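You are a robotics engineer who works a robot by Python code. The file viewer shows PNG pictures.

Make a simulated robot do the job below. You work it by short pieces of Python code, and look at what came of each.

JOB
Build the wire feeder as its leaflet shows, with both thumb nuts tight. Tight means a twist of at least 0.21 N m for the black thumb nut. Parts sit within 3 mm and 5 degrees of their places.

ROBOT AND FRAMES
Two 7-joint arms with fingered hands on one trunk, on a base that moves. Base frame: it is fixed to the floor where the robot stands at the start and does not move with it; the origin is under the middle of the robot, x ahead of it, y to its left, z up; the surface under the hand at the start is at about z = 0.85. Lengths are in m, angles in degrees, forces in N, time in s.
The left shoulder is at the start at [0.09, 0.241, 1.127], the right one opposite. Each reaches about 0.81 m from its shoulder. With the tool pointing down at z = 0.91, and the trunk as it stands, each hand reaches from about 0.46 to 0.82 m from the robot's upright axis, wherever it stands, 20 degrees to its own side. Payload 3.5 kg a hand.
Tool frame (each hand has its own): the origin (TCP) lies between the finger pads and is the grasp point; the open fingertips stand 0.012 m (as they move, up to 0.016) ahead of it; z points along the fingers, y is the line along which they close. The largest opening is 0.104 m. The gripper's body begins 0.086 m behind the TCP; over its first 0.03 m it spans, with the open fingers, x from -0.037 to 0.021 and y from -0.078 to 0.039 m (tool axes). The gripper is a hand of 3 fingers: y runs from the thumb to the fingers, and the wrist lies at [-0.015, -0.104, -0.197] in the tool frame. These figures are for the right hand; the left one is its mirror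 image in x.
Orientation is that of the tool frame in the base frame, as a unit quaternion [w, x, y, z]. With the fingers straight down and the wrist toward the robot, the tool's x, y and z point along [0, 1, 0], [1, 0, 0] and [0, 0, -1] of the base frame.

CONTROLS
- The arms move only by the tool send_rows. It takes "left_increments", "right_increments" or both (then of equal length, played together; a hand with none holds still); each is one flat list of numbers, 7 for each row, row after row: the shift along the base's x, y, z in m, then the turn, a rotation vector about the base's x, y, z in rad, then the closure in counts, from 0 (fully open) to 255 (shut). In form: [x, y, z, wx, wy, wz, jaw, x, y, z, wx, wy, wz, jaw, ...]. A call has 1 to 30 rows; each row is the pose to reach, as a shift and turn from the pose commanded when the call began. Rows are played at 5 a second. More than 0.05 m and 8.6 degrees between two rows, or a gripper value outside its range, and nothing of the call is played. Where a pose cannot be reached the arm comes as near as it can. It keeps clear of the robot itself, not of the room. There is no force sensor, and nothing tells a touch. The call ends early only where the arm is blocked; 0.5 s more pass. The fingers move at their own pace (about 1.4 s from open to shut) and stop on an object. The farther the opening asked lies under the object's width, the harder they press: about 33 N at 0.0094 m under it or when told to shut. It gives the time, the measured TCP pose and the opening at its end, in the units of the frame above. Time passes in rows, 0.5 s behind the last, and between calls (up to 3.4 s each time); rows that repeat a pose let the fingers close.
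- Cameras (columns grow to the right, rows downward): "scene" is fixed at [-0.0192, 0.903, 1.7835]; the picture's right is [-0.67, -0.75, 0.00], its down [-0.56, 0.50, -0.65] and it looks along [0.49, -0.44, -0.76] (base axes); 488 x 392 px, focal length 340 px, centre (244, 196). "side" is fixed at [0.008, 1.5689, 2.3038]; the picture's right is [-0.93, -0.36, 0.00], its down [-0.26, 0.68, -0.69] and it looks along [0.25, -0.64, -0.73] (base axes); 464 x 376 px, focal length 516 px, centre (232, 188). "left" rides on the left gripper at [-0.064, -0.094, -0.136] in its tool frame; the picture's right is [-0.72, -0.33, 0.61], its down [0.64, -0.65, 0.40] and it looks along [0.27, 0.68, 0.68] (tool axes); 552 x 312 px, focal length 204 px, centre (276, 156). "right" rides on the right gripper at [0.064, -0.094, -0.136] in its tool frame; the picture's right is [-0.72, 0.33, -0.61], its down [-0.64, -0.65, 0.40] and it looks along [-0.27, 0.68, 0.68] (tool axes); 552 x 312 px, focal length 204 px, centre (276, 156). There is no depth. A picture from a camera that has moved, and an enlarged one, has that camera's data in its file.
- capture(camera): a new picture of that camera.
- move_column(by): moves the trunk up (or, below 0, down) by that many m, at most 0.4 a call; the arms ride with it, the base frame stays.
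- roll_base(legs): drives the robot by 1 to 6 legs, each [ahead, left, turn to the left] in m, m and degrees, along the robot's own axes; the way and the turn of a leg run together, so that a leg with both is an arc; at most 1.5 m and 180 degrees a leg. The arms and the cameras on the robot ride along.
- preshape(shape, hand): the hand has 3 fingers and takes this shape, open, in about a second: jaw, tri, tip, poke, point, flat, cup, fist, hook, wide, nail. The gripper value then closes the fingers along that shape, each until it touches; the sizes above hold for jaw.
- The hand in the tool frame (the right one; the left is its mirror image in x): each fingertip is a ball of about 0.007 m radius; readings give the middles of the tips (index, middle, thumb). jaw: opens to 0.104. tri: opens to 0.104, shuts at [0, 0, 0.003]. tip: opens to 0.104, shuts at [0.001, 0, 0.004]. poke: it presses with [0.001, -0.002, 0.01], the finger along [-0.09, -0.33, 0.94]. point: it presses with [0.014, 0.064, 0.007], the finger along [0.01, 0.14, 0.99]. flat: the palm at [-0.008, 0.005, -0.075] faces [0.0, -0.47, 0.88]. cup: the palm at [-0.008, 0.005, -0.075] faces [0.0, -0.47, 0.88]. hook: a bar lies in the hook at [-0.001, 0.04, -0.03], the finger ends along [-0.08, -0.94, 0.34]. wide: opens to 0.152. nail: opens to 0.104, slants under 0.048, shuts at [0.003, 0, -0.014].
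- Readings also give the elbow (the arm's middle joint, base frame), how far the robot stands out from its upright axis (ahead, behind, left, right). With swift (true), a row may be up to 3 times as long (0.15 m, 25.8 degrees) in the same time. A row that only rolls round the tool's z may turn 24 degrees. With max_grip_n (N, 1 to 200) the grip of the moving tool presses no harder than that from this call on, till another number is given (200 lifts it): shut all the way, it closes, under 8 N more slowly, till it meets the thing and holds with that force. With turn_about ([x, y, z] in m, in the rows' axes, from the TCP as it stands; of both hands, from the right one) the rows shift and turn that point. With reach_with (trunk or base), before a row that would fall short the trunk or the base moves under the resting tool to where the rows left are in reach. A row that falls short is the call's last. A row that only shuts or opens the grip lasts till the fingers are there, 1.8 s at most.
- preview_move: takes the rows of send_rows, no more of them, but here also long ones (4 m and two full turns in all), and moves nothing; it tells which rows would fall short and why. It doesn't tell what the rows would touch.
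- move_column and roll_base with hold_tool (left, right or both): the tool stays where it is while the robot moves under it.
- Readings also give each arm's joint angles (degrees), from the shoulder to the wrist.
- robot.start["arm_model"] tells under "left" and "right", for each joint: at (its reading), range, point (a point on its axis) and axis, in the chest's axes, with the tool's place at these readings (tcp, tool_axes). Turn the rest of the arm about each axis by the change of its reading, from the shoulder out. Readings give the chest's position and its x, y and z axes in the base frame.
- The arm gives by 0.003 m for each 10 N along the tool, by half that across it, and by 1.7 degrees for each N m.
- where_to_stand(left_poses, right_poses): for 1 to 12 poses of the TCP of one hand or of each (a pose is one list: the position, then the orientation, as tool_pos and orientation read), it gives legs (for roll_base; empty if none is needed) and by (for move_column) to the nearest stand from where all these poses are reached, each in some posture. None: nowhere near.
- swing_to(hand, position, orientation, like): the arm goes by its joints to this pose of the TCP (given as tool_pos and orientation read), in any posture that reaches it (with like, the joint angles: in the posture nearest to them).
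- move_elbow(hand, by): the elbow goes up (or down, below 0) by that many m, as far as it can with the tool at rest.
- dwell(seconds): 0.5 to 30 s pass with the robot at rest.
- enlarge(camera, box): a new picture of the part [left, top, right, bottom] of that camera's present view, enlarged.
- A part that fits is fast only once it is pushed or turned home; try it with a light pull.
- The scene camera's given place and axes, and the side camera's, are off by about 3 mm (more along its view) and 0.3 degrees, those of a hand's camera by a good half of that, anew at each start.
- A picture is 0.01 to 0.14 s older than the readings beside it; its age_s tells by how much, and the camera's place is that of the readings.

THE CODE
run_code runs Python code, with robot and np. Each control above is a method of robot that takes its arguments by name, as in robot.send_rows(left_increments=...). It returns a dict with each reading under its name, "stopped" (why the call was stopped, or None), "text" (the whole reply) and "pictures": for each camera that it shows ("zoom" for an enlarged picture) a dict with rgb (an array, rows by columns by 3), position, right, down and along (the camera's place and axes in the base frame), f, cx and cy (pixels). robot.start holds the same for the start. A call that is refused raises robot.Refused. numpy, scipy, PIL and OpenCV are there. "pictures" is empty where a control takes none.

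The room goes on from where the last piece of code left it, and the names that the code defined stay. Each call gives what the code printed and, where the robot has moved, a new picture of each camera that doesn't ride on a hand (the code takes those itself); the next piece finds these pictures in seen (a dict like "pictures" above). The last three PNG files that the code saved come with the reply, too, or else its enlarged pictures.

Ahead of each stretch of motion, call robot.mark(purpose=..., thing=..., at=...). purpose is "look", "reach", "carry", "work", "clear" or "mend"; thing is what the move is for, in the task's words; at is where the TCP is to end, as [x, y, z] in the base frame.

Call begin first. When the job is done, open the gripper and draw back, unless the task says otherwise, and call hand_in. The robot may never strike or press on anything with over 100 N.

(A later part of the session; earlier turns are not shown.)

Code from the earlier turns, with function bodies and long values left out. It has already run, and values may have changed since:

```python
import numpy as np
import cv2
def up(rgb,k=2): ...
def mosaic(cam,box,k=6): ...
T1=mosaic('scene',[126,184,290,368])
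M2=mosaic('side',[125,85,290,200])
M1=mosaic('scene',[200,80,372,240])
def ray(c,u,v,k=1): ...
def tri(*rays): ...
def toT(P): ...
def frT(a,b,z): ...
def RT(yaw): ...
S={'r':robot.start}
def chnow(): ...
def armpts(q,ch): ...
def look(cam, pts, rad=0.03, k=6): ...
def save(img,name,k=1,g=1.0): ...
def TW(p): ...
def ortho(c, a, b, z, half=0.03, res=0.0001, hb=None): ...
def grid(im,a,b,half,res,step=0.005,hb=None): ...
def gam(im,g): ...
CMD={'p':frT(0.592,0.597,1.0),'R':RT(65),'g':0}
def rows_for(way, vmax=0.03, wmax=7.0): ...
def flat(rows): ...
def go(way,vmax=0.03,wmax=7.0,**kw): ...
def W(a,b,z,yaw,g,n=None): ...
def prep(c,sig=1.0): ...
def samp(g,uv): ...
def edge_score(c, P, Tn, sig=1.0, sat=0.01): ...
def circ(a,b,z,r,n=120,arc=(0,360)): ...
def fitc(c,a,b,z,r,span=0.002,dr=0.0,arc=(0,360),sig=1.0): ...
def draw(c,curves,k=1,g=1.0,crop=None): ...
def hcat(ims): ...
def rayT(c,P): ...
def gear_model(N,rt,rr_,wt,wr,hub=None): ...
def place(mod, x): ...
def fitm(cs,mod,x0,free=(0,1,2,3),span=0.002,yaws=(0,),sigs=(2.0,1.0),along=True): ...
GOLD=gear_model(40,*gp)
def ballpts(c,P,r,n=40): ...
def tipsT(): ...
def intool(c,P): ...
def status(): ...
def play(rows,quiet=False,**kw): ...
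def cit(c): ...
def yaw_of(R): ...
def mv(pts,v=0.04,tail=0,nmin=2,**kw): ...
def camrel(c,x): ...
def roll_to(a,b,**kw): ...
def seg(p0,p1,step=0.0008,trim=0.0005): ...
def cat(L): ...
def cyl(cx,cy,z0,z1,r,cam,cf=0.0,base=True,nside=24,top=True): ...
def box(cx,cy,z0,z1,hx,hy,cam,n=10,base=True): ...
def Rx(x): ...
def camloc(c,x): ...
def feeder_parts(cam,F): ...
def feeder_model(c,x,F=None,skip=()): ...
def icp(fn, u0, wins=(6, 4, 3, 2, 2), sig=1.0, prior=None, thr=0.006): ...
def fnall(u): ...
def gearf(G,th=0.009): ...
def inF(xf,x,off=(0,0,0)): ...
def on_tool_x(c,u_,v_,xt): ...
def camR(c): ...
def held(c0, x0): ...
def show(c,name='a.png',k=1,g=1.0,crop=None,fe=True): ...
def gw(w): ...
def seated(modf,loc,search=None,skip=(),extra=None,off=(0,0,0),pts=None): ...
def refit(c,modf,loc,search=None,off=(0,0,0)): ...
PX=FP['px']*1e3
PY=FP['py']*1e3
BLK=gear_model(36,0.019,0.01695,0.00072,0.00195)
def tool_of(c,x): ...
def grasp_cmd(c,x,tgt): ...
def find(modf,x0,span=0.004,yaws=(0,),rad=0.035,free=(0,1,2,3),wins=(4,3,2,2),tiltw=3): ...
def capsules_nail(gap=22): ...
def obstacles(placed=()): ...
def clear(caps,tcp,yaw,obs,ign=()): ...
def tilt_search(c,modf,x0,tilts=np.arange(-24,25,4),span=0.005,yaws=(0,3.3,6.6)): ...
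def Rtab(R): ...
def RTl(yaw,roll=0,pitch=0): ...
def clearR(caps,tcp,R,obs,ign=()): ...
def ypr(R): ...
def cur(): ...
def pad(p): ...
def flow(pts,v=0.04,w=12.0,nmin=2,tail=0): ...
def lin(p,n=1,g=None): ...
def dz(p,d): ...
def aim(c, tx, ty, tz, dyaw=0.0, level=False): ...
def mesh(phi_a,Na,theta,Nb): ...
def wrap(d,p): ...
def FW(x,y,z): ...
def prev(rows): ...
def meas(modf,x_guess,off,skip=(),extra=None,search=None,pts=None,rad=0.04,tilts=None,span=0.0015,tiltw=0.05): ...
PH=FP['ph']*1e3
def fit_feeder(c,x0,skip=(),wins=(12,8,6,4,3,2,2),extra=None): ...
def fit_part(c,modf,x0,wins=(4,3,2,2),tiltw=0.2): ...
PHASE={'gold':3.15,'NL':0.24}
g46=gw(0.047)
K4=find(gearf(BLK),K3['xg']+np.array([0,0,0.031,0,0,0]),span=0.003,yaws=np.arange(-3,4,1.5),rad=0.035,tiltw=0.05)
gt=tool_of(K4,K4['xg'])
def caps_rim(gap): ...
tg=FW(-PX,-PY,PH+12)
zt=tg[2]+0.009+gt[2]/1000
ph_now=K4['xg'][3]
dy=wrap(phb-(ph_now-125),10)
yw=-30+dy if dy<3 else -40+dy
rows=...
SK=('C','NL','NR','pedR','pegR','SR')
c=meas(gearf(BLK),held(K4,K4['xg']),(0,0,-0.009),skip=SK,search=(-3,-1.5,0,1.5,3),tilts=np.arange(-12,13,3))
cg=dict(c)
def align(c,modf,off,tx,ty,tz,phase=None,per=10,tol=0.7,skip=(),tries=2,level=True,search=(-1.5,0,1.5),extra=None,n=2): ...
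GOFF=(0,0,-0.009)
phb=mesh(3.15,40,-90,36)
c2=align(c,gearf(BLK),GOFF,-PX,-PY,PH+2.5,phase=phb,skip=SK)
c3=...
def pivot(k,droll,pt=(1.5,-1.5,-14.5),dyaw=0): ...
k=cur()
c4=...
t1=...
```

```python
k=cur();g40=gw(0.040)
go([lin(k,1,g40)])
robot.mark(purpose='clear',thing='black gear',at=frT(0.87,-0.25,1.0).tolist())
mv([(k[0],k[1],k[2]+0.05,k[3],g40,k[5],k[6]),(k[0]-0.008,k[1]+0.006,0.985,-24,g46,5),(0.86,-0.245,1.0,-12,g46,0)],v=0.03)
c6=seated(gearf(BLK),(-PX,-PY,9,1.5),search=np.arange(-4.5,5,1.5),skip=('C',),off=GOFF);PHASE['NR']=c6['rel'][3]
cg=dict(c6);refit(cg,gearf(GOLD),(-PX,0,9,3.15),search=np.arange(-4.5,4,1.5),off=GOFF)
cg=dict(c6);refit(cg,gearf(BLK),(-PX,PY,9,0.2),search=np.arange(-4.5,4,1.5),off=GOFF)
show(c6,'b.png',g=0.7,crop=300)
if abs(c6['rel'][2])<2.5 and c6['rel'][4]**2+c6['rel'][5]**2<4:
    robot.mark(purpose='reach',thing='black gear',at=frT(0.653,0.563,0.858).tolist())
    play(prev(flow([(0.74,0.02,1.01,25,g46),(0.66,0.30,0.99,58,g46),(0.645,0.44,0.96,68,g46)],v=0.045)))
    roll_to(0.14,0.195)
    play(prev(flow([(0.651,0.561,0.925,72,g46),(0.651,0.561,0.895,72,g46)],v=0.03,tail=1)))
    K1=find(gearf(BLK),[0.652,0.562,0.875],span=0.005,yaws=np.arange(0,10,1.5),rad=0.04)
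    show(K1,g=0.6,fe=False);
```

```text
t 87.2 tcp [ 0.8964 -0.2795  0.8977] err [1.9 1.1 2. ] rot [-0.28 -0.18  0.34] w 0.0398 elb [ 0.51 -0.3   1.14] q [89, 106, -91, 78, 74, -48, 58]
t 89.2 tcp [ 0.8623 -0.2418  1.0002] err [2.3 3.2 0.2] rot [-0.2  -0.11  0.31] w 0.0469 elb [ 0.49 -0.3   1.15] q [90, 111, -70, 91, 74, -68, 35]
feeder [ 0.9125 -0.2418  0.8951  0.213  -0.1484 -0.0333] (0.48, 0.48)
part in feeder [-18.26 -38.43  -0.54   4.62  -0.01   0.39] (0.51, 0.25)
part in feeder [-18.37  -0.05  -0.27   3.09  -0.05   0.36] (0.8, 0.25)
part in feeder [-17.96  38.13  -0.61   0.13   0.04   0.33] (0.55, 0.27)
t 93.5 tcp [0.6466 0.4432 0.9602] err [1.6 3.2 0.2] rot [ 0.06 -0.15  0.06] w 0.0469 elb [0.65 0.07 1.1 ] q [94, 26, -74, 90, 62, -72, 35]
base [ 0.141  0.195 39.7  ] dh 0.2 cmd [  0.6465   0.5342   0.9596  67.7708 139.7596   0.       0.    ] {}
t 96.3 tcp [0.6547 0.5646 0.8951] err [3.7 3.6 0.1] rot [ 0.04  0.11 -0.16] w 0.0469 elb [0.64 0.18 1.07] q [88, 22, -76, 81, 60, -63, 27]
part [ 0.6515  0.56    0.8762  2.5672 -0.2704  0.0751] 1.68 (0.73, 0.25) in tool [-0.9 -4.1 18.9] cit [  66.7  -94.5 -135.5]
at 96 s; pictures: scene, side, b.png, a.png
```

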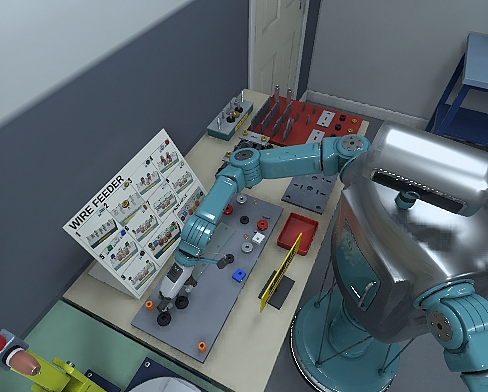

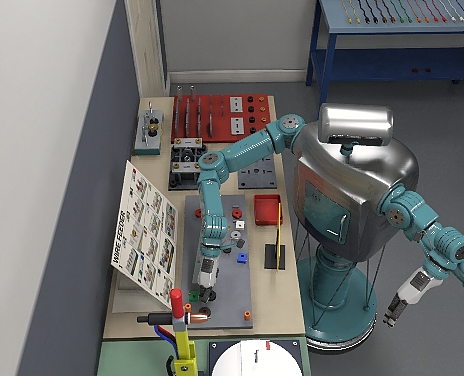

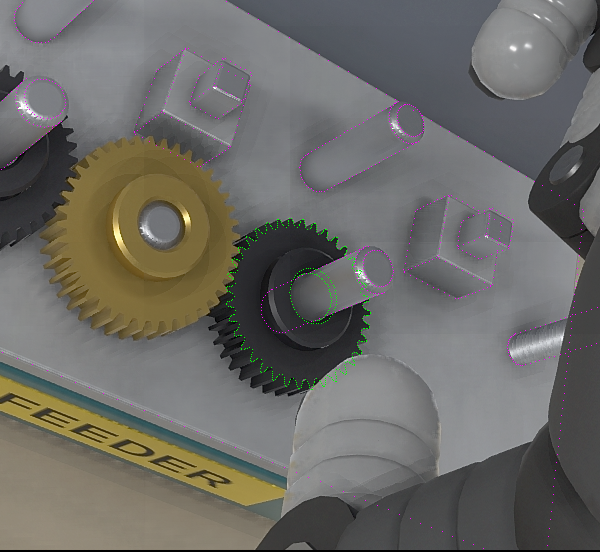

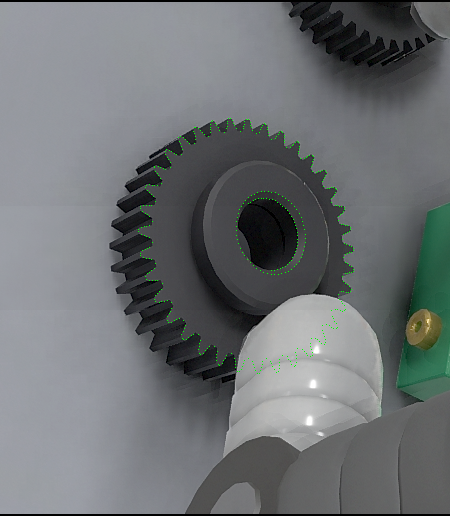

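```python
def topmap(c,z,a=0.635,b=0.395,half=0.125,hb=0.285,res=0.0005,off=(0.002,0.002),g=0.75):
    im=gam(ortho(c,a+off[0],b+off[1],z,half,res,hb),g).copy()
    for t in np.arange(np.ceil((a-half)*50),np.floor((a+half)*50)+1)/50:
        y=int((a+half-t)/res);cv2.line(im,(0,y),(im.shape[1],y),(0,160,160),1);cv2.putText(im,'%.2f'%t,(2,y-2),0,0.4,(255,255,0),1)
    for t in np.arange(np.ceil((b-hb)*50),np.floor((b+hb)*50)+1)/50:
        x=int((b+hb-t)/res);cv2.line(im,(x,0),(x,im.shape[0]),(0,160,160),1);cv2.putText(im,'%.2f'%t,(x+1,im.shape[0]-3),0,0.35,(255,255,0),1)
    return im
save(topmap(T1,0.875),'a.png')
```

```text
at 96 s; pictures: a.png
```

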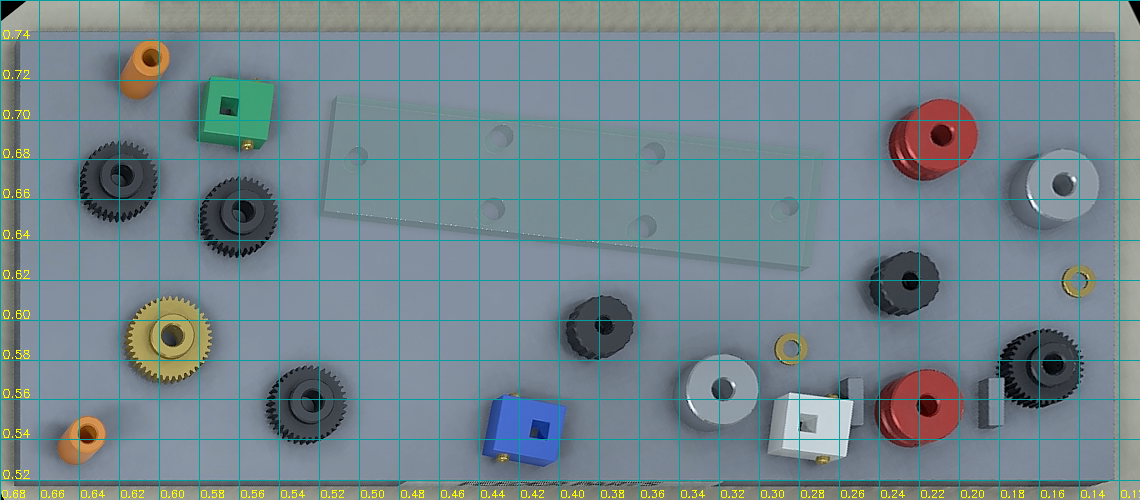

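```python
def grasp_cmd2(c,x,tgt,yaw=None,g=None):
    k=cur();yaw=k[3] if yaw is None else yaw
    P=CMD['p']+CMD['R']@tool_of(c,x)/1000
    return np.r_[toT(P-RT(yaw)@np.array(tgt)/1000),yaw,k[4] if g is None else g,0,0]
def pick(c,GT,yaw=None,g=None,force=5,lift=0.032,yaws=(0,),thing='',dest=None,rad=0.035,over=0.025,tolx=1.6,minq=0.3):
    modf=c['modf'];t=grasp_cmd2(c,c['xg'],GT,yaw,g)
    h=min(over,cur()[2]-t[2]-0.004)
    mv([dz(t,h),t],v=0.015)
    c2=find(modf,c['xg'],span=0.002,yaws=yaws,rad=rad)
    d=tool_of(c2,c2['xg'])-GT
    if c2['ql'][0]<minq or abs(d[1])>3 or abs(d[0])>3.5: show(c2,g=0.6,fe=False);raise RuntimeError('not where expected')
    if abs(d[0])>tolx*0.6 or d[2]>1.2:
        t=grasp_cmd2(c2,c2['xg'],GT);go([lin(t,1)],quiet=True)
    r=go([lin(t,1,255)],max_grip_n=force);print(r['right_fingertips'])
    robot.mark(purpose='carry',thing=thing,at=[float(v) for v in TW(dest)])
    go([lin(dz(cur(),lift),int(np.ceil(lift/0.008)))])
    c3=find(modf,c2['xg']+np.array([0,0,lift-0.001,0,0,0]),span=0.003,yaws=np.arange(-3,4,1.5),rad=rad,tiltw=0.05)
    show(c3,g=0.6,fe=False);return c3
K4=pick(K1,(1.4,-0.8,-17.3),yaw=47,yaws=np.arange(-3,4,1.5),thing='black gear',dest=FW(PX,PY,0))
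```

```text
t 98.2 tcp [0.6531 0.5615 0.8605] err [1.  5.1 1.7] rot [ 0.1  -0.06  0.21] w 0.0469 elb [0.62 0.2  1.05] q [85, 18, -80, 83, 43, -72, 59]
part [ 0.6517  0.5604  0.8755  2.5284 -0.1274  0.0067] 1.52 (0.76, 0.25) in tool [  1.1  -1.  -16.6] cit [  63.5  -94.  -134. ]
t 99.8 tcp [0.6529 0.5614 0.8604] err [0.7 5.  1.6] rot [ 0.19 -0.12  0.32] w 0.0298 elb [0.63 0.19 1.05] q [85, 18, -80, 83, 43, -72, 59]
[[0.0026, 0.0218, -0.0142], [-0.0077, -0.003, -0.0529], [0.0023, -0.0232, -0.0146]]
t 101.0 tcp [0.6544 0.5605 0.8937] err [2.2 4.1 2.9] rot [ 0.1  -0.06  0.32] w 0.0295 elb [0.63 0.2  1.06] q [88, 19, -78, 85, 45, -76, 58]
part [0.6518 0.559  0.9077 1.2568 0.5228 0.0718] 1.46 (0.7, 0.25) in tool [  1.3  -1.2 -16.1] cit [  63.9  -94.9 -133.4]
at 101 s; pictures: scene, side, a.png
```

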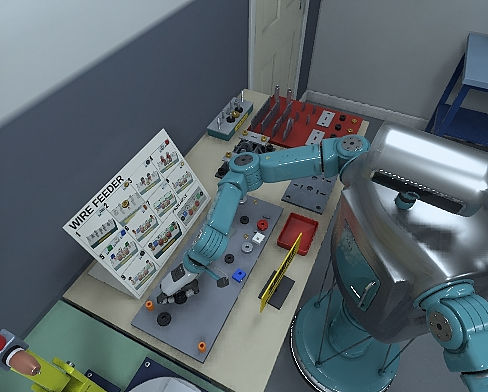

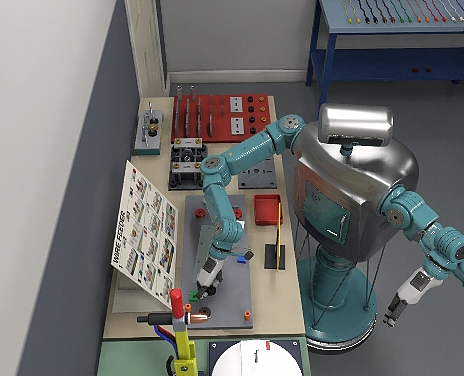

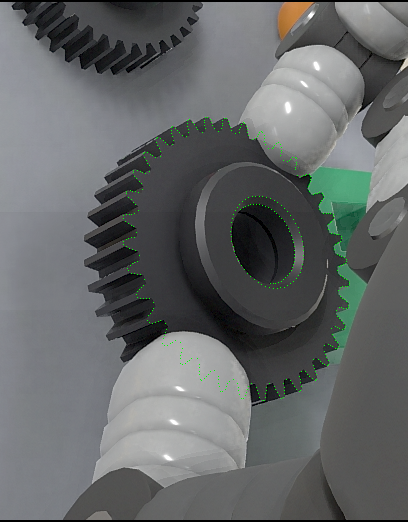

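```python
CMD['p']=CMD['p']+frT(0.0018,0.003,0.001)
def hover_cmd(c,off,tx,ty,tz,yaw):
    pt=tool_of(c,c['xg'])/1000-np.array([0,0,off[2]])
    return np.r_[FW(tx,ty,tz)-toT(RT(yaw)@pt),yaw,255,0,0]
def carry(c,h,via,v=0.045):
    rows=flow(via+[dz(h,0.015),h],v=v,tail=1);play(prev(rows))
def put_gear(K4,tx,ty,phb,yw0,SK,via,hrel=6):
    k=cur();yw=yw0+wrap(phb-(K4['xg'][3]+yw0-k[3]),10)
    carry(K4,hover_cmd(K4,GOFF,tx,ty,PH+10,yw),via)
    c=meas(gearf(BLK),held(K4,K4['xg']),GOFF,skip=SK,search=(-3,-1.5,0,1.5,3),tilts=np.arange(-12,13,3));show(c,g=0.7,crop=300)
    assert c['qg'][0]>0.4 and c['qf'][0]>0.25
    c2=align(c,gearf(BLK),GOFF,tx,ty,PH+2.5,phase=phb,skip=SK);show(c2,g=0.7,crop=300)
    assert np.hypot(c2['rel'][0]-tx,c2['rel'][1]-ty)<1.2 and c2['qg'][0]>0.4
    dyw=wrap(phb-c2['rel'][3],10)
    go([lin(aim(c2,tx,ty,PH+0.5,dyw,level=True),1),lin(aim(c2,tx,ty,22,dyw,level=True),4)])
    c3=meas(gearf(BLK),held(c2,c2['xg']),GOFF,skip=SK,search=(-1.5,0,1.5),tilts=np.arange(-12,13,3));show(c3,g=0.7,crop=300)
    assert abs(c3['rel'][2]-22)<2.5 and np.hypot(c3['rel'][0]-tx,c3['rel'][1]-ty)<1.2
    k=cur();dyw=wrap(phb-c3['rel'][3],10)-0.5;t1=pivot(k,11,dyaw=dyw)
    go([lin(dz(pivot(k,7,dyaw=dyw),-0.004),2),lin(dz(t1,-(c3['rel'][2]-12)/1000),2),lin(dz(t1,-(c3['rel'][2]-hrel-0.7)/1000),2)])
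    c4=meas(gearf(BLK),(lambda c_:np.r_[FW(tx,ty,9+hrel),c3['xg'][3:]]),GOFF,skip=SK,search=(-1.5,0,1.5),span=0.004);show(c4,g=0.7,crop=300)
    return c4
phb=mesh(0.13,36,0,36);print(phb)
c4=put_gear(K4,PX,PY,phb,-45,('C','NL','NR','FL','pedR','pegR','SR'),[(0.66,0.52,0.955,42,255),(0.72,0.20,1.0,10,255),(0.87,-0.11,1.0,-32,255)])
```

```text
4.8700000000000045
t 106.3 tcp [ 0.9314 -0.2085  0.9365] err [0.7 0.  1. ] rot [-0.05  0.34  0.17] w 0.029 elb [ 0.57 -0.15  1.13] q [80, 91, -68, 60, 58, -72, 63]
feeder [ 0.9114 -0.2406  0.8955  0.4814  0.2446  0.0759] (0.25, 0.68) cit [  64.1  -96.4 -134. ]
part in feeder [19.78 36.52 44.35  2.86 -5.84 -4.06] (0.67, 0.25) in tool [  2.38  -1.91 -13.84]
Traceback (most recent call last):
  File "code65", line 24, in <module>
    c4=put_gear(K4,PX,PY,phb,-45,('C','NL','NR','FL','pedR','pegR','SR'),[(0.66,0.52,0.955,42,255),(0.72,0.20,1.0,10,255),(0.87,-0.11,1.0,-32,255)])
  File "code65", line 12, in put_gear
    assert c['qg'][0]>0.4 and c['qf'][0]>0.25
           ^^^^^^^^^^^^^^^^^^^^^^^^^^^^^^^^^^
AssertionError
at 106 s; pictures: scene, side, a.png
```

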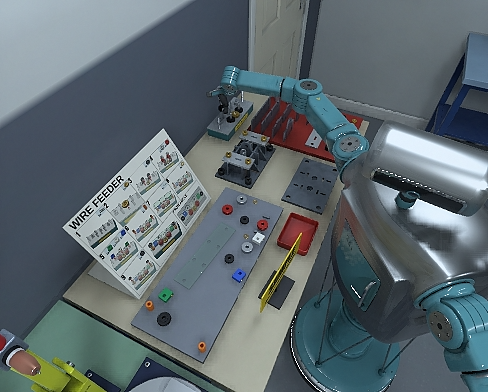

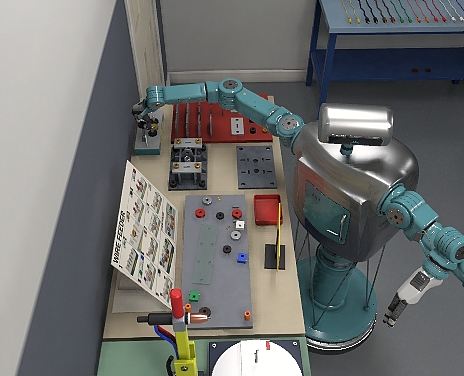

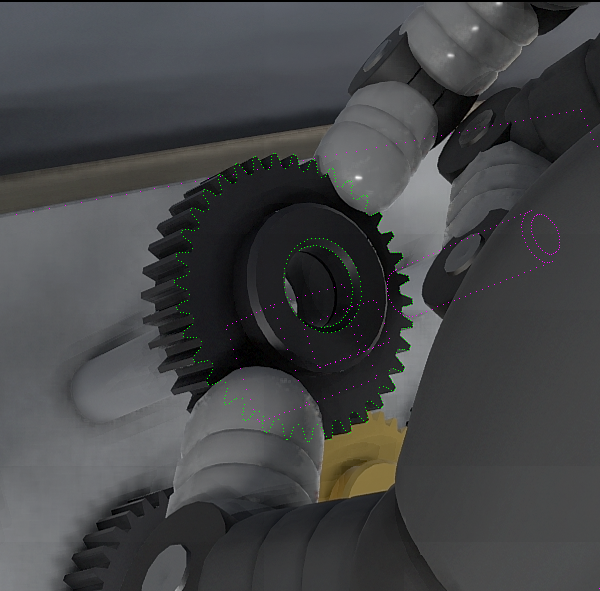

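```python
SK=('C','NL','NR','FR','pedR','pegR','SR','pedM','pegM')
c=meas(gearf(BLK),held(K4,K4['xg']),GOFF,skip=SK,search=(-3,-1.5,0,1.5,3),tilts=np.arange(-12,13,3))
cg=dict(c);refit(cg,gearf(BLK),(-PX,PY,9,0.13),search=(0,),off=GOFF)
im=draw(c,[place(BLK,c['xg'])[0],place(feeder_model(c,c['xf'],skip=SK),c['xf'])[0],place(BLK,cg['xg'])[0]],1,0.7);save(im[:,:1100],'a.png')
```

```text
feeder [ 0.9116 -0.2405  0.8967  0.4314  0.1235 -0.177 ] (0.28, 0.66) cit [  64.1  -96.4 -134. ]
part in feeder [19.81 36.31 43.18  2.88 -5.74 -3.82] (0.67, 0.25) in tool [  2.38  -1.9  -13.83]
part in feeder [-18.32  38.21  -0.54   0.27  -0.04  -0.1 ] (0.36, 0.25)
at 106 s; pictures: a.png
```

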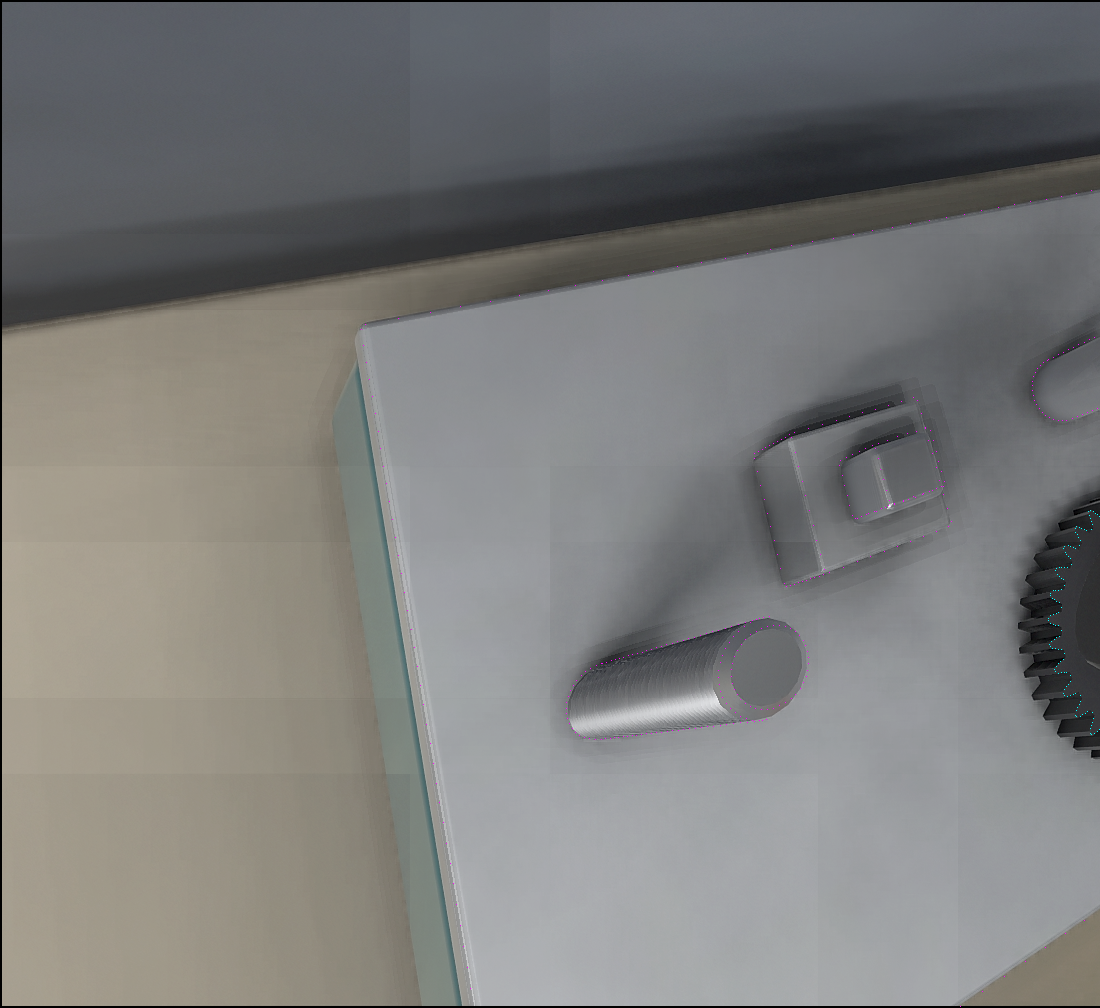

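```python
sc=robot.start['pictures']['scene'];sd=robot.start['pictures']['side']
def az(c,u_,v_): o,d=ray(c,u_,v_);o=toT(o);d=toT(d);return o[0],o[2],d[2]/d[0]
g_=sc['rgb'].astype(float).sum(-1);v1=int(np.argmin(np.diff(g_[:170,60])));g_=sd['rgb'].astype(float).sum(-1);u2=int(np.argmin(np.diff(g_[200,:100])))
(a1,z1,m1),(a2,z2,m2)=az(sc,60,v1+0.5),az(sd,u2+0.5,200)
aw=(z2-z1+m1*a1-m2*a2)/(m1-m2);print('wall a',aw,'band z',z1+m1*(aw-a1),v1,u2)
def finish_gear(c,tx,ty,phb,SK,hrel=6,lean=11):
    c2=align(c,gearf(BLK),GOFF,tx,ty,PH+2.5,phase=phb,skip=SK);show(c2,g=0.7,crop=300)
    assert np.hypot(c2['rel'][0]-tx,c2['rel'][1]-ty)<1.2 and c2['qg'][0]>0.4
    dyw=wrap(phb-c2['rel'][3],10)
    go([lin(aim(c2,tx,ty,PH+0.5,dyw,level=True),1),lin(aim(c2,tx,ty,22,dyw,level=True),4)])
    c3=meas(gearf(BLK),held(c2,c2['xg']),GOFF,skip=SK,search=(-1.5,0,1.5),tilts=np.arange(-12,13,3));show(c3,g=0.7,crop=300)
    assert abs(c3['rel'][2]-22)<2.5 and np.hypot(c3['rel'][0]-tx,c3['rel'][1]-ty)<1.2
    k=cur();dr=max(0,lean-k[5]);dyw=wrap(phb-c3['rel'][3],10)-0.04*dr;t1=pivot(k,dr,dyaw=dyw)
    go([lin(dz(pivot(k,dr*0.65,dyaw=dyw),-0.004),2),lin(dz(t1,-(c3['rel'][2]-12)/1000),2),lin(dz(t1,-(c3['rel'][2]-hrel-0.7)/1000),2)])
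    c4=meas(gearf(BLK),(lambda c_:np.r_[FW(tx,ty,9+hrel),c3['xg'][3:]]),GOFF,skip=SK,search=(-1.5,0,1.5),span=0.004);show(c4,g=0.7,crop=300)
    return c4
print(aim(c,PX,PY,PH+2.5,0,level=True))
if aw>1.0: c4=finish_gear(c,PX,PY,mesh(0.2,36,0,36),SK,hrel=5)
```

```text
wall a 0.9867857362675888 band z 1.3849225080031806 79 63
[  0.9289  -0.206    0.933  -49.3132 255.       0.7927   6.8651]
at 106 s; pictures: none, as the robot has not moved
```

```python
def edge_ray(cam,u0,v0):
    c_=mosaic(cam,[u0-20,v0-20,u0+20,v0+20]);g_=cv2.GaussianBlur(c_['rgb'].astype(np.float32).sum(-1),(0,0),1.5)
    v_=int(np.argmin(np.diff(g_[10:-10,120])))+10.5;return az(c_,120,v_)
out=[]
for (u1,v1_) in [(60,79),(110,39)]:
    a1,z1,m1=edge_ray('scene',u1,v1_)
    a2,z2,m2=edge_ray('side',63,200)
    aw=(z2-z1+m1*a1-m2*a2)/(m1-m2);print('wall',aw,z1+m1*(aw-a1))
print('door frame edge',toT(tri(ray(M1,289,20),(lambda r_:r_)(ray(M2,52,20)))[0]))
pl_=robot.capture(camera='right')['pictures']['right'];save(pl_,'a.png',1.5)
H1=look('scene',[[0.95,-0.22,0.96]],0.07);H2=look('side',[[0.95,-0.22,0.96]],0.07)
save(hcat([up(H1['rgb'],2),up(H2['rgb'],2)]),'b.png')
```

```text
wall 0.9982378578246233 1.3624854966536502
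wall 0.9948596415345518 1.3708380986913125
door frame edge [ 1.0431 -0.6951  0.7714]
at 106 s; pictures: a.png, b.png
```

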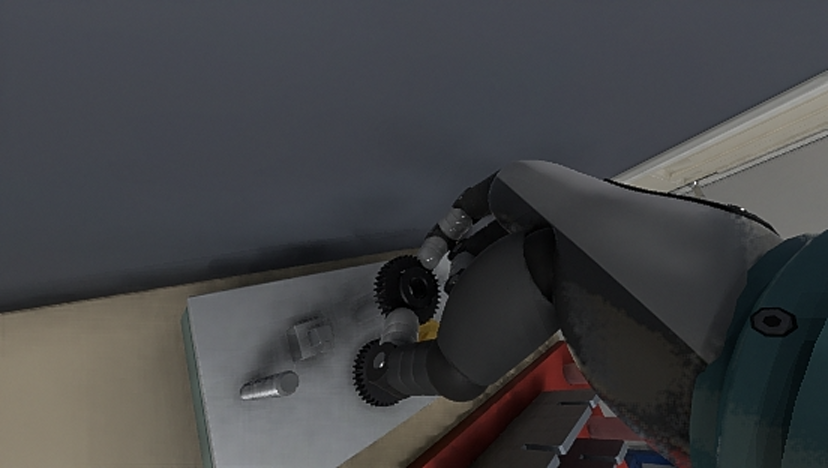

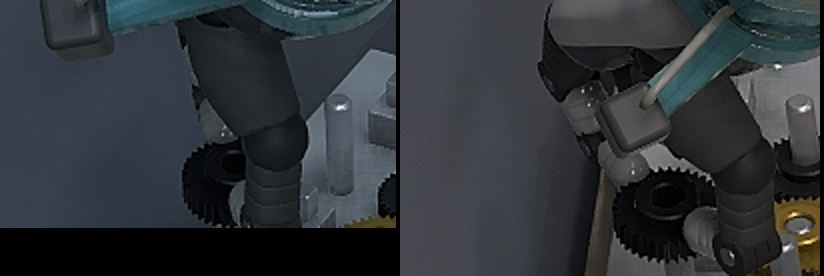

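```python
WALL=0.997
c4=finish_gear(c,PX,PY,mesh(0.2,36,0,36),SK,hrel=5)
```

```text
t 107.2 tcp [ 0.928  -0.2052  0.9326] err [-0.9  0.9 -0.4] rot [-0.01 -0.06  0.26] w 0.029 elb [ 0.58 -0.14  1.13] q [81, 89, -66, 53, 64, -73, 53]
feeder [ 0.91   -0.2418  0.8971  0.2619  0.2281 -0.2417] (0.31, 0.7) cit [  63.   -96.4 -135.8]
part in feeder [16.96 40.19 40.56  4.85  0.14 -0.23] (0.67, 0.25) in tool [  2.37  -1.9  -13.79]
t 107.9 tcp [ 0.9288 -0.207   0.9325] err [-1.4  1.  -0.7] rot [0.08 0.05 0.32] w 0.029 elb [ 0.59 -0.14  1.13] q [81, 88, -66, 51, 64, -74, 52]
feeder [ 0.9115 -0.2416  0.8972  0.3475  0.1603 -0.2426] (0.31, 0.76) cit [  64.6  -95.1 -135.3]
part in feeder [18.19 37.92 40.1   4.72 -0.03  0.16] (0.68, 0.25) in tool [  2.35  -1.88 -13.77]
t 109.4 tcp [ 0.9292 -0.2067  0.9138] err [-1.3  0.9 -1.3] rot [0.03 0.32 0.25] w 0.029 elb [ 0.58 -0.14  1.12] q [79, 88, -67, 51, 66, -70, 54]
feeder [ 0.9105 -0.2414  0.8975  0.2649 -0.2169 -0.0074] (0.36, 0.68) cit [  64.3  -96.1 -136.3]
part in feeder [18.65 37.95 22.74  4.86  0.08  0.04] (0.63, 0.25) in tool [  2.32  -1.89 -13.75]
t 110.9 tcp [ 0.9302 -0.2034  0.8995] err [-2.2  2.4  1.5] rot [-0.15 -0.01  0.13] w 0.029 elb [ 0.56 -0.16  1.13] q [73, 95, -73, 58, 77, -56, 62]
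feeder [ 0.9106 -0.2422  0.8971  0.333  -0.2045 -0.0398] (0.4, 0.51) cit [  62.6  -93.8 -135.2]
part in feeder [18.45 38.37  6.4   3.16  0.93 -1.06] (0.5, 0.25) in tool [  2.42  -1.8  -13.03]
at 111 s; pictures: scene, side, a.png
```

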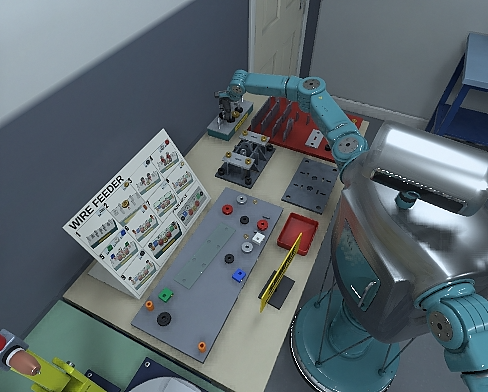

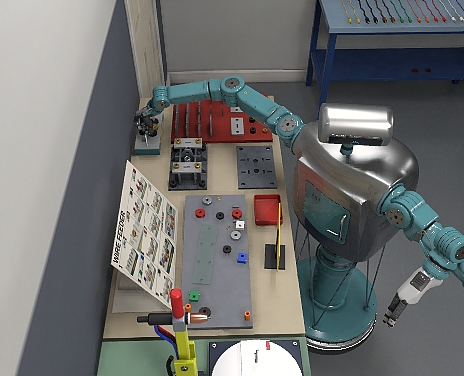

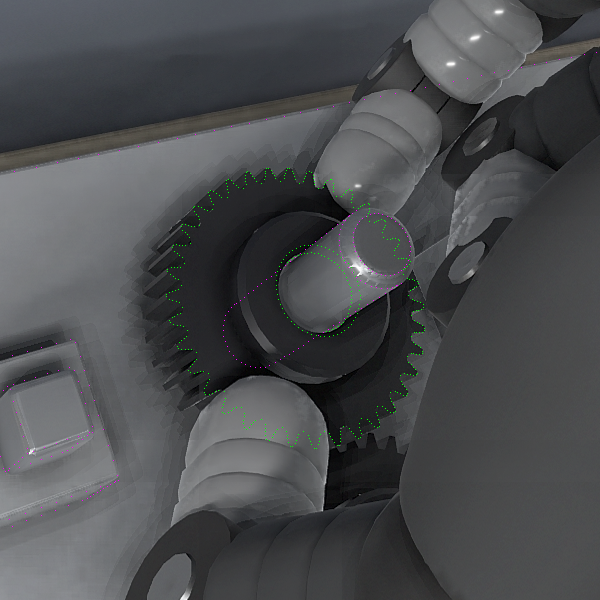

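```python
def leave(thing,gopen,gnext,end,up_=0.05):
    k=cur();go([lin(k,1,gopen)],quiet=True)
    robot.mark(purpose='clear',thing=thing,at=frT(*end[:3]).tolist())
    mv([(k[0],k[1],k[2]+up_,k[3],gopen,k[5],k[6]),(k[0]*0.7+end[0]*0.3,k[1]*0.7+end[1]*0.3,max(k[2]+up_+0.01,end[2]-0.015),k[3]*0.6+end[3]*0.4,gnext,k[5]*0.4,k[6]*0.4),(*end[:4],gnext)],v=0.03)
go([lin(dz(pivot(cur(),0,dyaw=1.5),-0.001),1)],quiet=True)
leave('black gear',g40,g46,(0.89,-0.195,1.0,-25))
c6=seated(gearf(BLK),(PX,PY,9,4.8),search=np.arange(-4.5,5,1.5),skip=('C','NL','NR','FL'),off=GOFF);PHASE['FL']=c6['rel'][3]
show(c6,'b.png',g=0.7,crop=250)
assert abs(c6['rel'][2])<2.5 and c6['rel'][4]**2+c6['rel'][5]**2<4
robot.mark(purpose='reach',thing='black gear',at=frT(0.6695,0.621,0.858).tolist())
play(prev(flow([(0.75,0.08,1.01,15,g46),(0.675,0.45,0.985,55,g46),(0.669,0.62,0.925,66,g46),(0.669,0.62,0.895,66,g46)],v=0.045,tail=1)))
K1=find(gearf(BLK),[0.6695,0.621,0.875],span=0.005,yaws=np.arange(0,10,1.5),rad=0.04);show(K1,g=0.6,fe=False)
assert K1['ql'][0]>0.4
K4=pick(K1,(1.6,-0.8,-17.6),yaws=np.arange(-3,4,1.5),thing='black gear',dest=FW(PX,-PY,0))
```

```text
t 114.7 tcp [ 0.8888 -0.1928  0.9995] err [-1.2  2.2 -0.5] rot [-0.28 -0.23  0.33] w 0.0471 elb [ 0.51 -0.19  1.16] q [84, 106, -66, 78, 70, -68, 40]
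feeder [ 0.9107 -0.2421  0.8975  0.4076  0.3792 -0.0242] (0.31, 0.75)
part in feeder [19.23 36.65 -2.44  2.62 -0.23  0.3 ] (0.57, 0.25)
t 120.4 tcp [0.6666 0.6203 0.8943] err [-2.4  0.3 -0.7] rot [0.05 0.11 0.34] w 0.047 elb [0.6  0.25 1.07] q [88, 8, -72, 60, 56, -63, 25]
part [ 0.6694  0.6206  0.8765  1.3425 -0.199  -0.0282] 1.7 (0.73, 0.25) in tool [-2.7  0.9 17.5] cit [  64.7  -92.7 -135.1]
t 121.8 tcp [0.6733 0.6195 0.8612] err [-0.4 -0.3  1.3] rot [0.05 0.11 0.34] w 0.0469 elb [0.6  0.24 1.05] q [85, 8, -73, 57, 55, -59, 23]
part [ 0.6683  0.6202  0.8753  1.3643 -0.224   0.0421] 1.71 (0.81, 0.24) in tool [  3.   -1.2 -16.8] cit [  66.1  -93.5 -132.8]
t 123.3 tcp [0.6704 0.6204 0.8598] err [-1.8  0.5  0.8] rot [0.05 0.11 0.34] w 0.0343 elb [0.6  0.25 1.05] q [85, 8, -73, 58, 55, -59, 23]
[[0.0016, 0.0216, -0.0138], [-0.0085, -0.0037, -0.0477], [0.0012, -0.0246, -0.0149]]
t 124.7 tcp [0.6725 0.6215 0.8911] err [0.3 1.6 0.1] rot [0.05 0.11 0.34] w 0.0302 elb [0.6  0.24 1.07] q [88, 8, -73, 59, 57, -62, 24]
part [0.6681 0.6178 0.907  2.4031 3.7176 1.1438] 0.64 (0.25, 0.42) in tool [  2.5  -3.  -17.1] cit [  64.3  -95.2 -134.4]
at 125 s; pictures: scene, side, b.png, a.png
```

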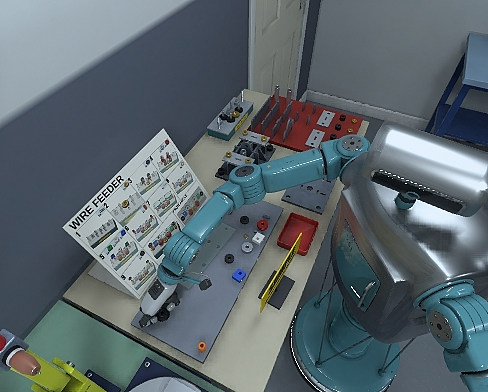

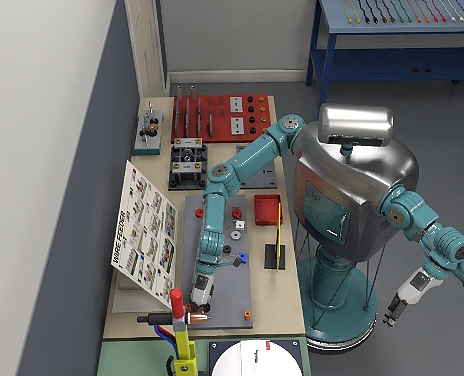

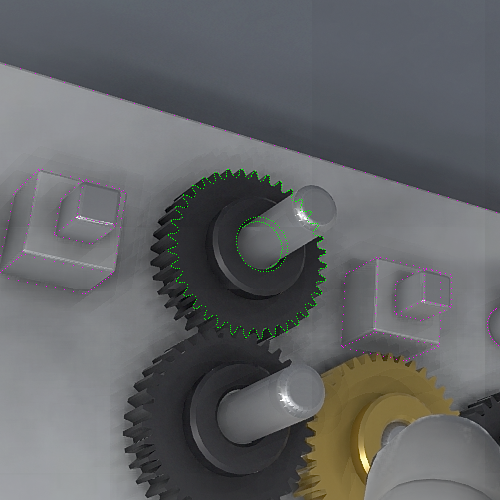

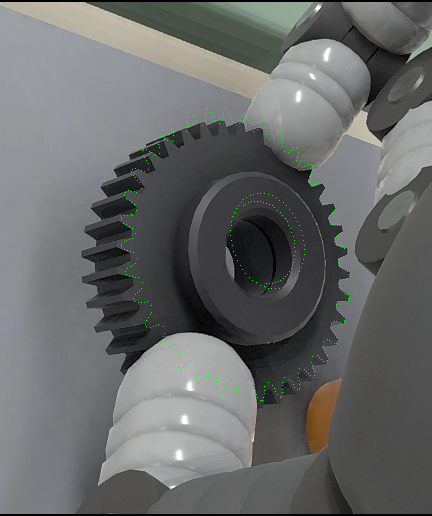

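```python
x,s=tilt_search(K4,gearf(BLK),K4['xg'],tilts=np.arange(-16,17,4),span=0.004);x,ql=fit_part(K4,gearf(BLK),x,tiltw=0.0);print(x,s,ql,tool_of(K4,x))
ax=K4['R'].T@TW(Rx(x)[:,2]);print('axis in tool',ax,np.degrees(np.arcsin(ax[:2])),S['r']['right_fingertips'])
K4['xg']=x;show(K4,g=0.6,fe=False);
```

```text
[ 0.6703  0.6178  0.9037  6.3981  8.5473 -1.6726] 1.5716342186278869 (0.72, 0.25) [  0.5153  -2.1742 -13.813 ]
axis in tool [-0.031  -0.1478 -0.9885] [-1.7779 -8.4997] [[0.0027, 0.0214, -0.014], [-0.008, -0.0029, -0.0565], [0.0012, -0.024, -0.0146]]
at 125 s; pictures: a.png
```

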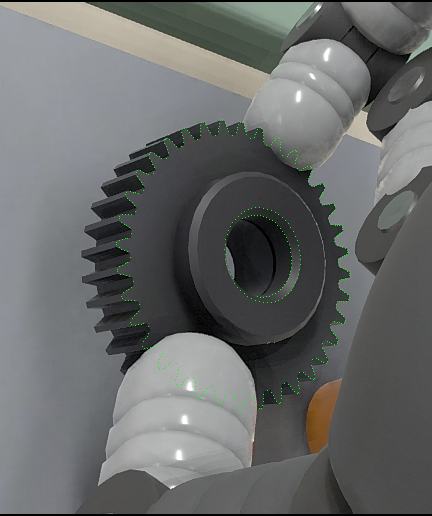

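```python
mv([(0.668,0.58,0.95,60,255),(0.69,0.40,1.0,40,255)],v=0.03)
roll_to(0.14,0.0)
phb=mesh(PHASE['NR'],36,0,36);k=cur()
Kt=find(gearf(BLK),held(K4,K4['xg'])(robot.capture(camera='right')['pictures']['right']),span=0.002,yaws=np.arange(-3,4,1.5),rad=0.035,tiltw=0.0);show(Kt,g=0.6,fe=False)
assert Kt['ql'][0]>0.4
yw=-46+wrap(phb-(Kt['xg'][3]-46-k[3]),10)
h=hover_cmd(Kt,GOFF,PX,-PY,PH+10,yw);h=pivot(h,0);h[6]=8.5;h[:3]+=toT(RT(yw)@np.array([0,0,-0.005])-RTl(yw,0,8.5)@np.array([0,0,-0.005]))
carry(Kt,h,[(0.76,-0.02,1.005,5,255,0,3),(0.89,-0.22,0.995,-34,255,0,7)],v=0.035)
SK=('C','NL','NR','FR','pedR','pegR','SR')
c=meas(gearf(BLK),held(Kt,Kt['xg']),GOFF,skip=SK,search=(-3,-1.5,0,1.5,3),tilts=np.arange(-12,13,3));show(c,g=0.7,crop=450)
cg=dict(c);refit(cg,gearf(GOLD),(-PX,0,9,3.15),search=(0,),off=GOFF);
```

```text
t 127.2 tcp [0.6901 0.4006 0.9997] err [ 0.1  0.6 -0.3] rot [ 0.25 -0.04  0.06] w 0.0294 elb [0.67 0.06 1.1 ] q [92, 45, -65, 113, 58, -92, 60]
base [ 0.142 -0.004 39.6  ] dh -0.1 cmd [  0.6887   0.2068   0.9996  40.1117 255.       0.       0.    ] {}
part [  0.6854   0.2066   1.0115 -22.0065   7.1503  -5.5517] 1.71 (0.7, 0.25) in tool [  0.8  -2.1 -13.4] cit [  65.1  -94.4 -134.3]
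t 134.1 tcp [ 0.9322 -0.2824  0.938 ] err [ 0.9  2.5 -0.6] rot [ 0.07 -0.08  0.11] w 0.0288 elb [ 0.6  -0.31  1.12] q [78, 82, -58, 65, 57, -86, 68]
feeder [ 0.9116 -0.2412  0.8961  0.2232  0.0326  0.0775] (0.32, 0.67) cit [  64.6  -94.7 -135.2]
part in feeder [  20.21  -39.69   46.52 -107.99    0.45   -1.81] (0.69, 0.25) in tool [  0.63  -2.15 -13.21]
part in feeder [-18.44  -0.03   0.13   3.13  -0.07  -0.01] (0.95, 0.25)
at 134 s; pictures: scene, side, a.png
```

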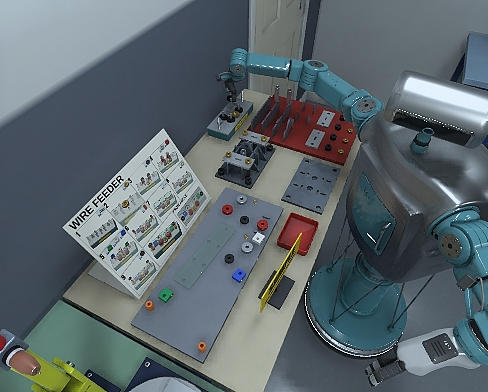

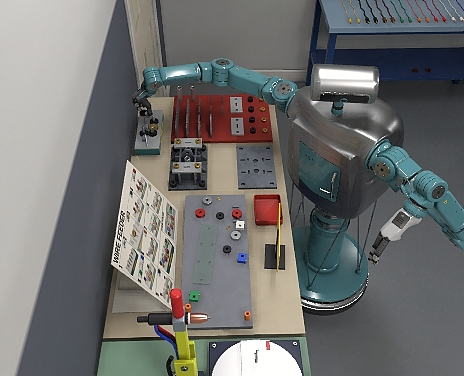

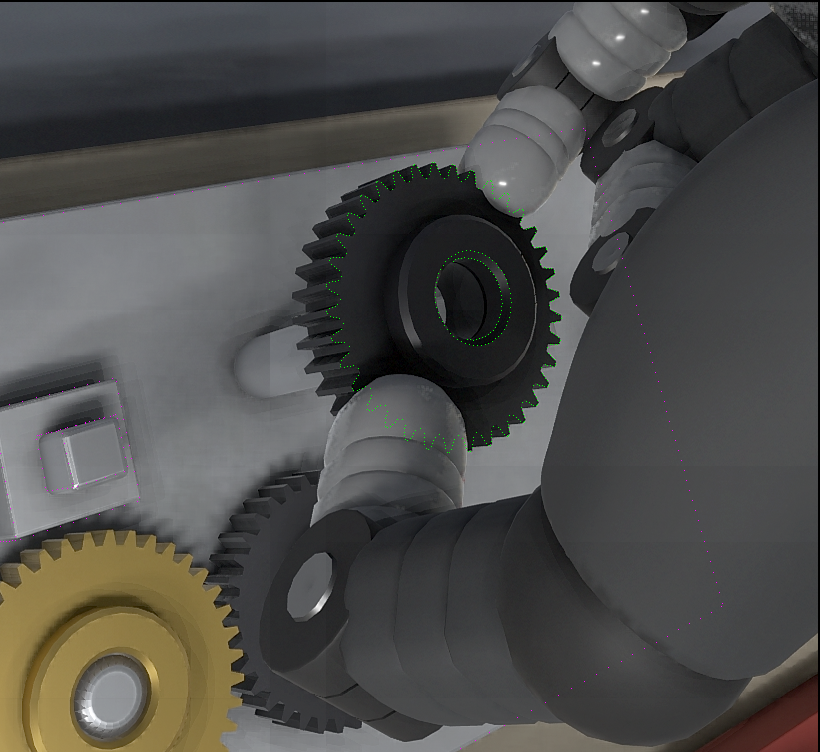

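```python
c4=finish_gear(c,PX,-PY,phb,SK,hrel=4.5)
assert c4['rel'][2]<8 and c4['qg'][0]>0.3
leave('black gear',g40,g46,(0.87,-0.25,1.0,-10))
c6=seated(gearf(BLK),(PX,-PY,9,0),search=np.arange(-4.5,5,1.5),skip=('C','NL','NR','FL','FR'),off=GOFF);PHASE['FR']=c6['rel'][3]
for nm,lx,ly in [('FL',PX,PY),('NL',-PX,PY),('NR',-PX,-PY)]:
    cg=dict(c6);refit(cg,gearf(BLK),(lx,ly,9,PHASE[nm]),search=(-3,-1.5,0,1.5,3),off=GOFF)
show(c6,'b.png',g=0.7,crop=450);
```

```text
t 135.0 tcp [ 0.9298 -0.2821  0.9328] err [ 0.5  1.4 -0.1] rot [0.1  0.01 0.01] w 0.0288 elb [ 0.61 -0.31  1.12] q [78, 80, -58, 63, 56, -88, 68]
feeder [ 0.9125 -0.2405  0.8962  0.0386  0.1166  0.0143] (0.32, 0.56) cit [  66.   -95.4 -134.6]
part in feeder [  18.11  -38.18   40.71 -109.45    0.11   -0.08] (0.67, 0.26) in tool [  0.68  -2.24 -13.33]
t 136.7 tcp [ 0.9298 -0.2815  0.9141] err [ 0.3  2.  -0.1] rot [ 0.2  -0.07  0.02] w 0.0287 elb [ 0.61 -0.31  1.11] q [75, 80, -59, 63, 57, -85, 70]
feeder [ 0.9112 -0.2408  0.8954  0.3229  0.2751  0.1665] (0.3, 0.54) cit [  63.4  -94.7 -133.6]
part in feeder [  17.97  -38.97   21.42 -108.43   -0.12    0.13] (0.6, 0.25) in tool [  1.28  -2.17 -12.96]
t 138.3 tcp [ 0.9326 -0.2812  0.8997] err [0.7 0.3 1.8] rot [ 0.09 -0.13  0.18] w 0.0284 elb [ 0.58 -0.34  1.13] q [67, 89, -61, 72, 65, -70, 84]
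feeder [ 0.911  -0.2413  0.8954  0.1543 -0.1991 -0.4121] (0.31, 0.52) cit [  63.6  -95.9 -133.1]
part in feeder [  18.43  -38.34    5.66 -109.7     0.69    0.44] (0.55, 0.26) in tool [  1.38  -2.4  -12.28]
t 142.1 tcp [ 0.8693 -0.2496  0.9991] err [-0.7  0.4 -0.9] rot [ 0.06 -0.1   0.1 ] w 0.0479 elb [ 0.52 -0.38  1.16] q [77, 104, -59, 98, 70, -71, 48]
feeder [ 0.9116 -0.2427  0.8955  0.3092 -0.2113 -0.2765] (0.43, 0.51)
part in feeder [ 18.67 -38.71  -0.49  -4.88   0.25   0.41] (0.61, 0.25)
part in feeder [18.17 37.86 -0.13  2.92  0.21  0.67] (0.54, 0.25)
part in feeder [-18.3   38.19   0.09   0.16   0.28   0.76] (0.54, 0.27)
part in feeder [-18.46 -38.41  -0.06   4.64   0.13   0.43] (0.49, 0.25)
at 142 s; pictures: scene, side, a.png, b.png
```

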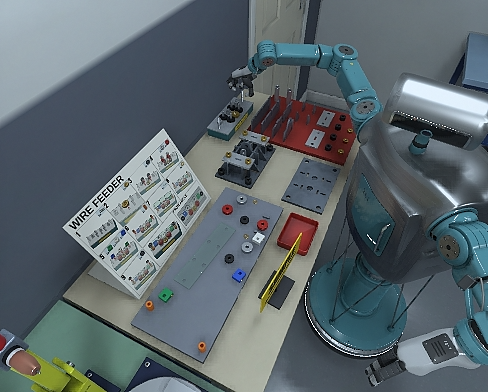

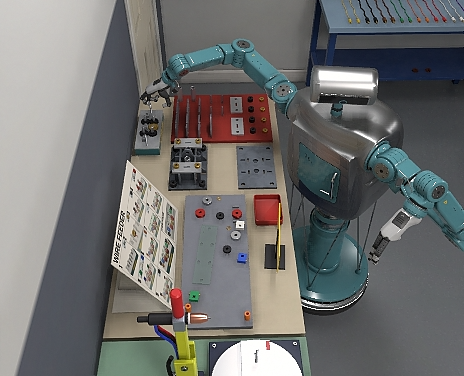

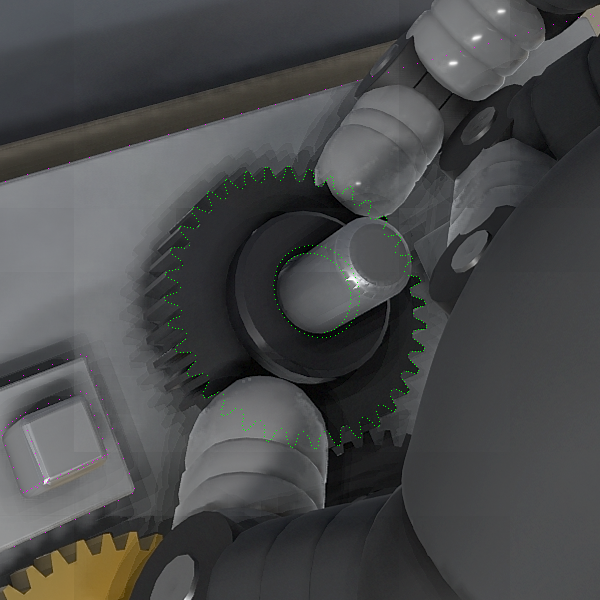

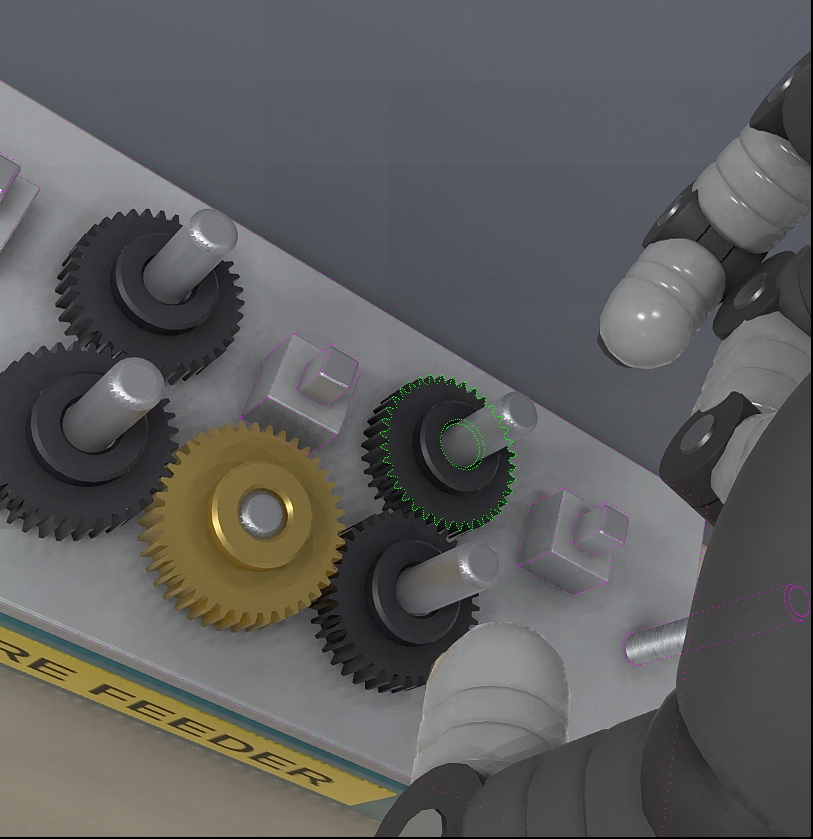

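```python
g44=gw(0.045)
robot.mark(purpose='reach',thing='red roller',at=frT(0.69,0.216,0.858).tolist())
play(prev(flow([(0.77,-0.03,1.012,10,g44),(0.70,0.17,0.99,24,g44),(0.689,0.214,0.93,26,g44),(0.689,0.214,0.897,26,g44)],v=0.045,tail=1)))
K1=look('right',[[0.689,0.214,0.872]],0.036)
p1,r1,s1=fitc(K1,0.689,0.214,0.879,0.017,0.004,0.001);print(p1,r1,s1)
for r0,z0,arc in [(0.0175,-0.001,(0,360)),(0.0168,0,(0,360)),(0.006,0,(0,360)),(0.0053,-0.001,(0,360))]:
    b=max((float(edge_score(K1,*circ(p1[0],p1[1],p1[2]+z,rr_,120,arc))),round(z,5),round(rr_,5)) for z in np.arange(z0-0.001,z0+0.00101,0.0001) for rr_ in np.arange(r0-0.0006,r0+0.0006,0.00005));print(b)
a0=np.degrees(np.arctan2(*(toT(K1['position'])-p1)[[1,0]]))
print([(round(z*1e3,1),round(float(edge_score(K1,*circ(p1[0],p1[1],p1[2]-z,0.0175,60,(a0-60,a0+60)))),1)) for z in np.arange(0,0.016,0.0005)])
save(draw(K1,[circ(*p1,r1,60)[0]],2),'a.png')
```

```text
t 145.5 tcp [0.6886 0.2157 0.8974] err [-0.4  1.7  0.4] rot [0.16 0.01 0.02] w 0.0447 elb [ 0.66 -0.11  1.05] q [80, 41, -70, 112, 40, -93, 76]
[0.69   0.2156 0.879 ] 0.01815713330795553 1.643977351286566
(1.5831784900836998, np.float64(0.0), np.float64(0.01805))
(1.2835923476509412, np.float64(0.001), np.float64(0.01735))
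(1.8662835141736243, np.float64(0.0001), np.float64(0.0054))
(1.8568646794563437, np.float64(0.0), np.float64(0.00535))
[(np.float64(0.0), 0.0), (np.float64(0.5), 0.4), (np.float64(1.0), 1.4), (np.float64(1.5), 1.4), (np.float64(2.0), 0.7), (np.float64(2.5), 0.3), (np.float64(3.0), 0.2), (np.float64(3.5), 0.1), (np.float64(4.0), 0.1), (np.float64(4.5), 0.1), (np.float64(5.0), 0.1), (np.float64(5.5), 0.2), (np.float64(6.0), 1.1), (np.float64(6.5), 1.3), (np.float64(7.0), 0.9), (np.float64(7.5), 0.6), (np.float64(8.0), 0.4), (np.float64(8.5), 1.2), (np.float64(9.0), 1.4), (np.float64(9.5), 0.8), (np.float64(10.0), 0.5), (np.float64(10.5), 0.4), (np.float64(11.0), 0.4), (np.float64(11.5), 0.5), (np.float64(12.0), 0.5), (np.float64(12.5), 0.6), (np.float64(13.0), 0.8), (np.float64(13.5), 1.7), (np.float64(14.0), 1.9), (np.float64(14.5), 1.4), (np.float64(15.0), 1.2), (np.float64(15.5), 0.9)]
at 146 s; pictures: scene, side, a.png
```

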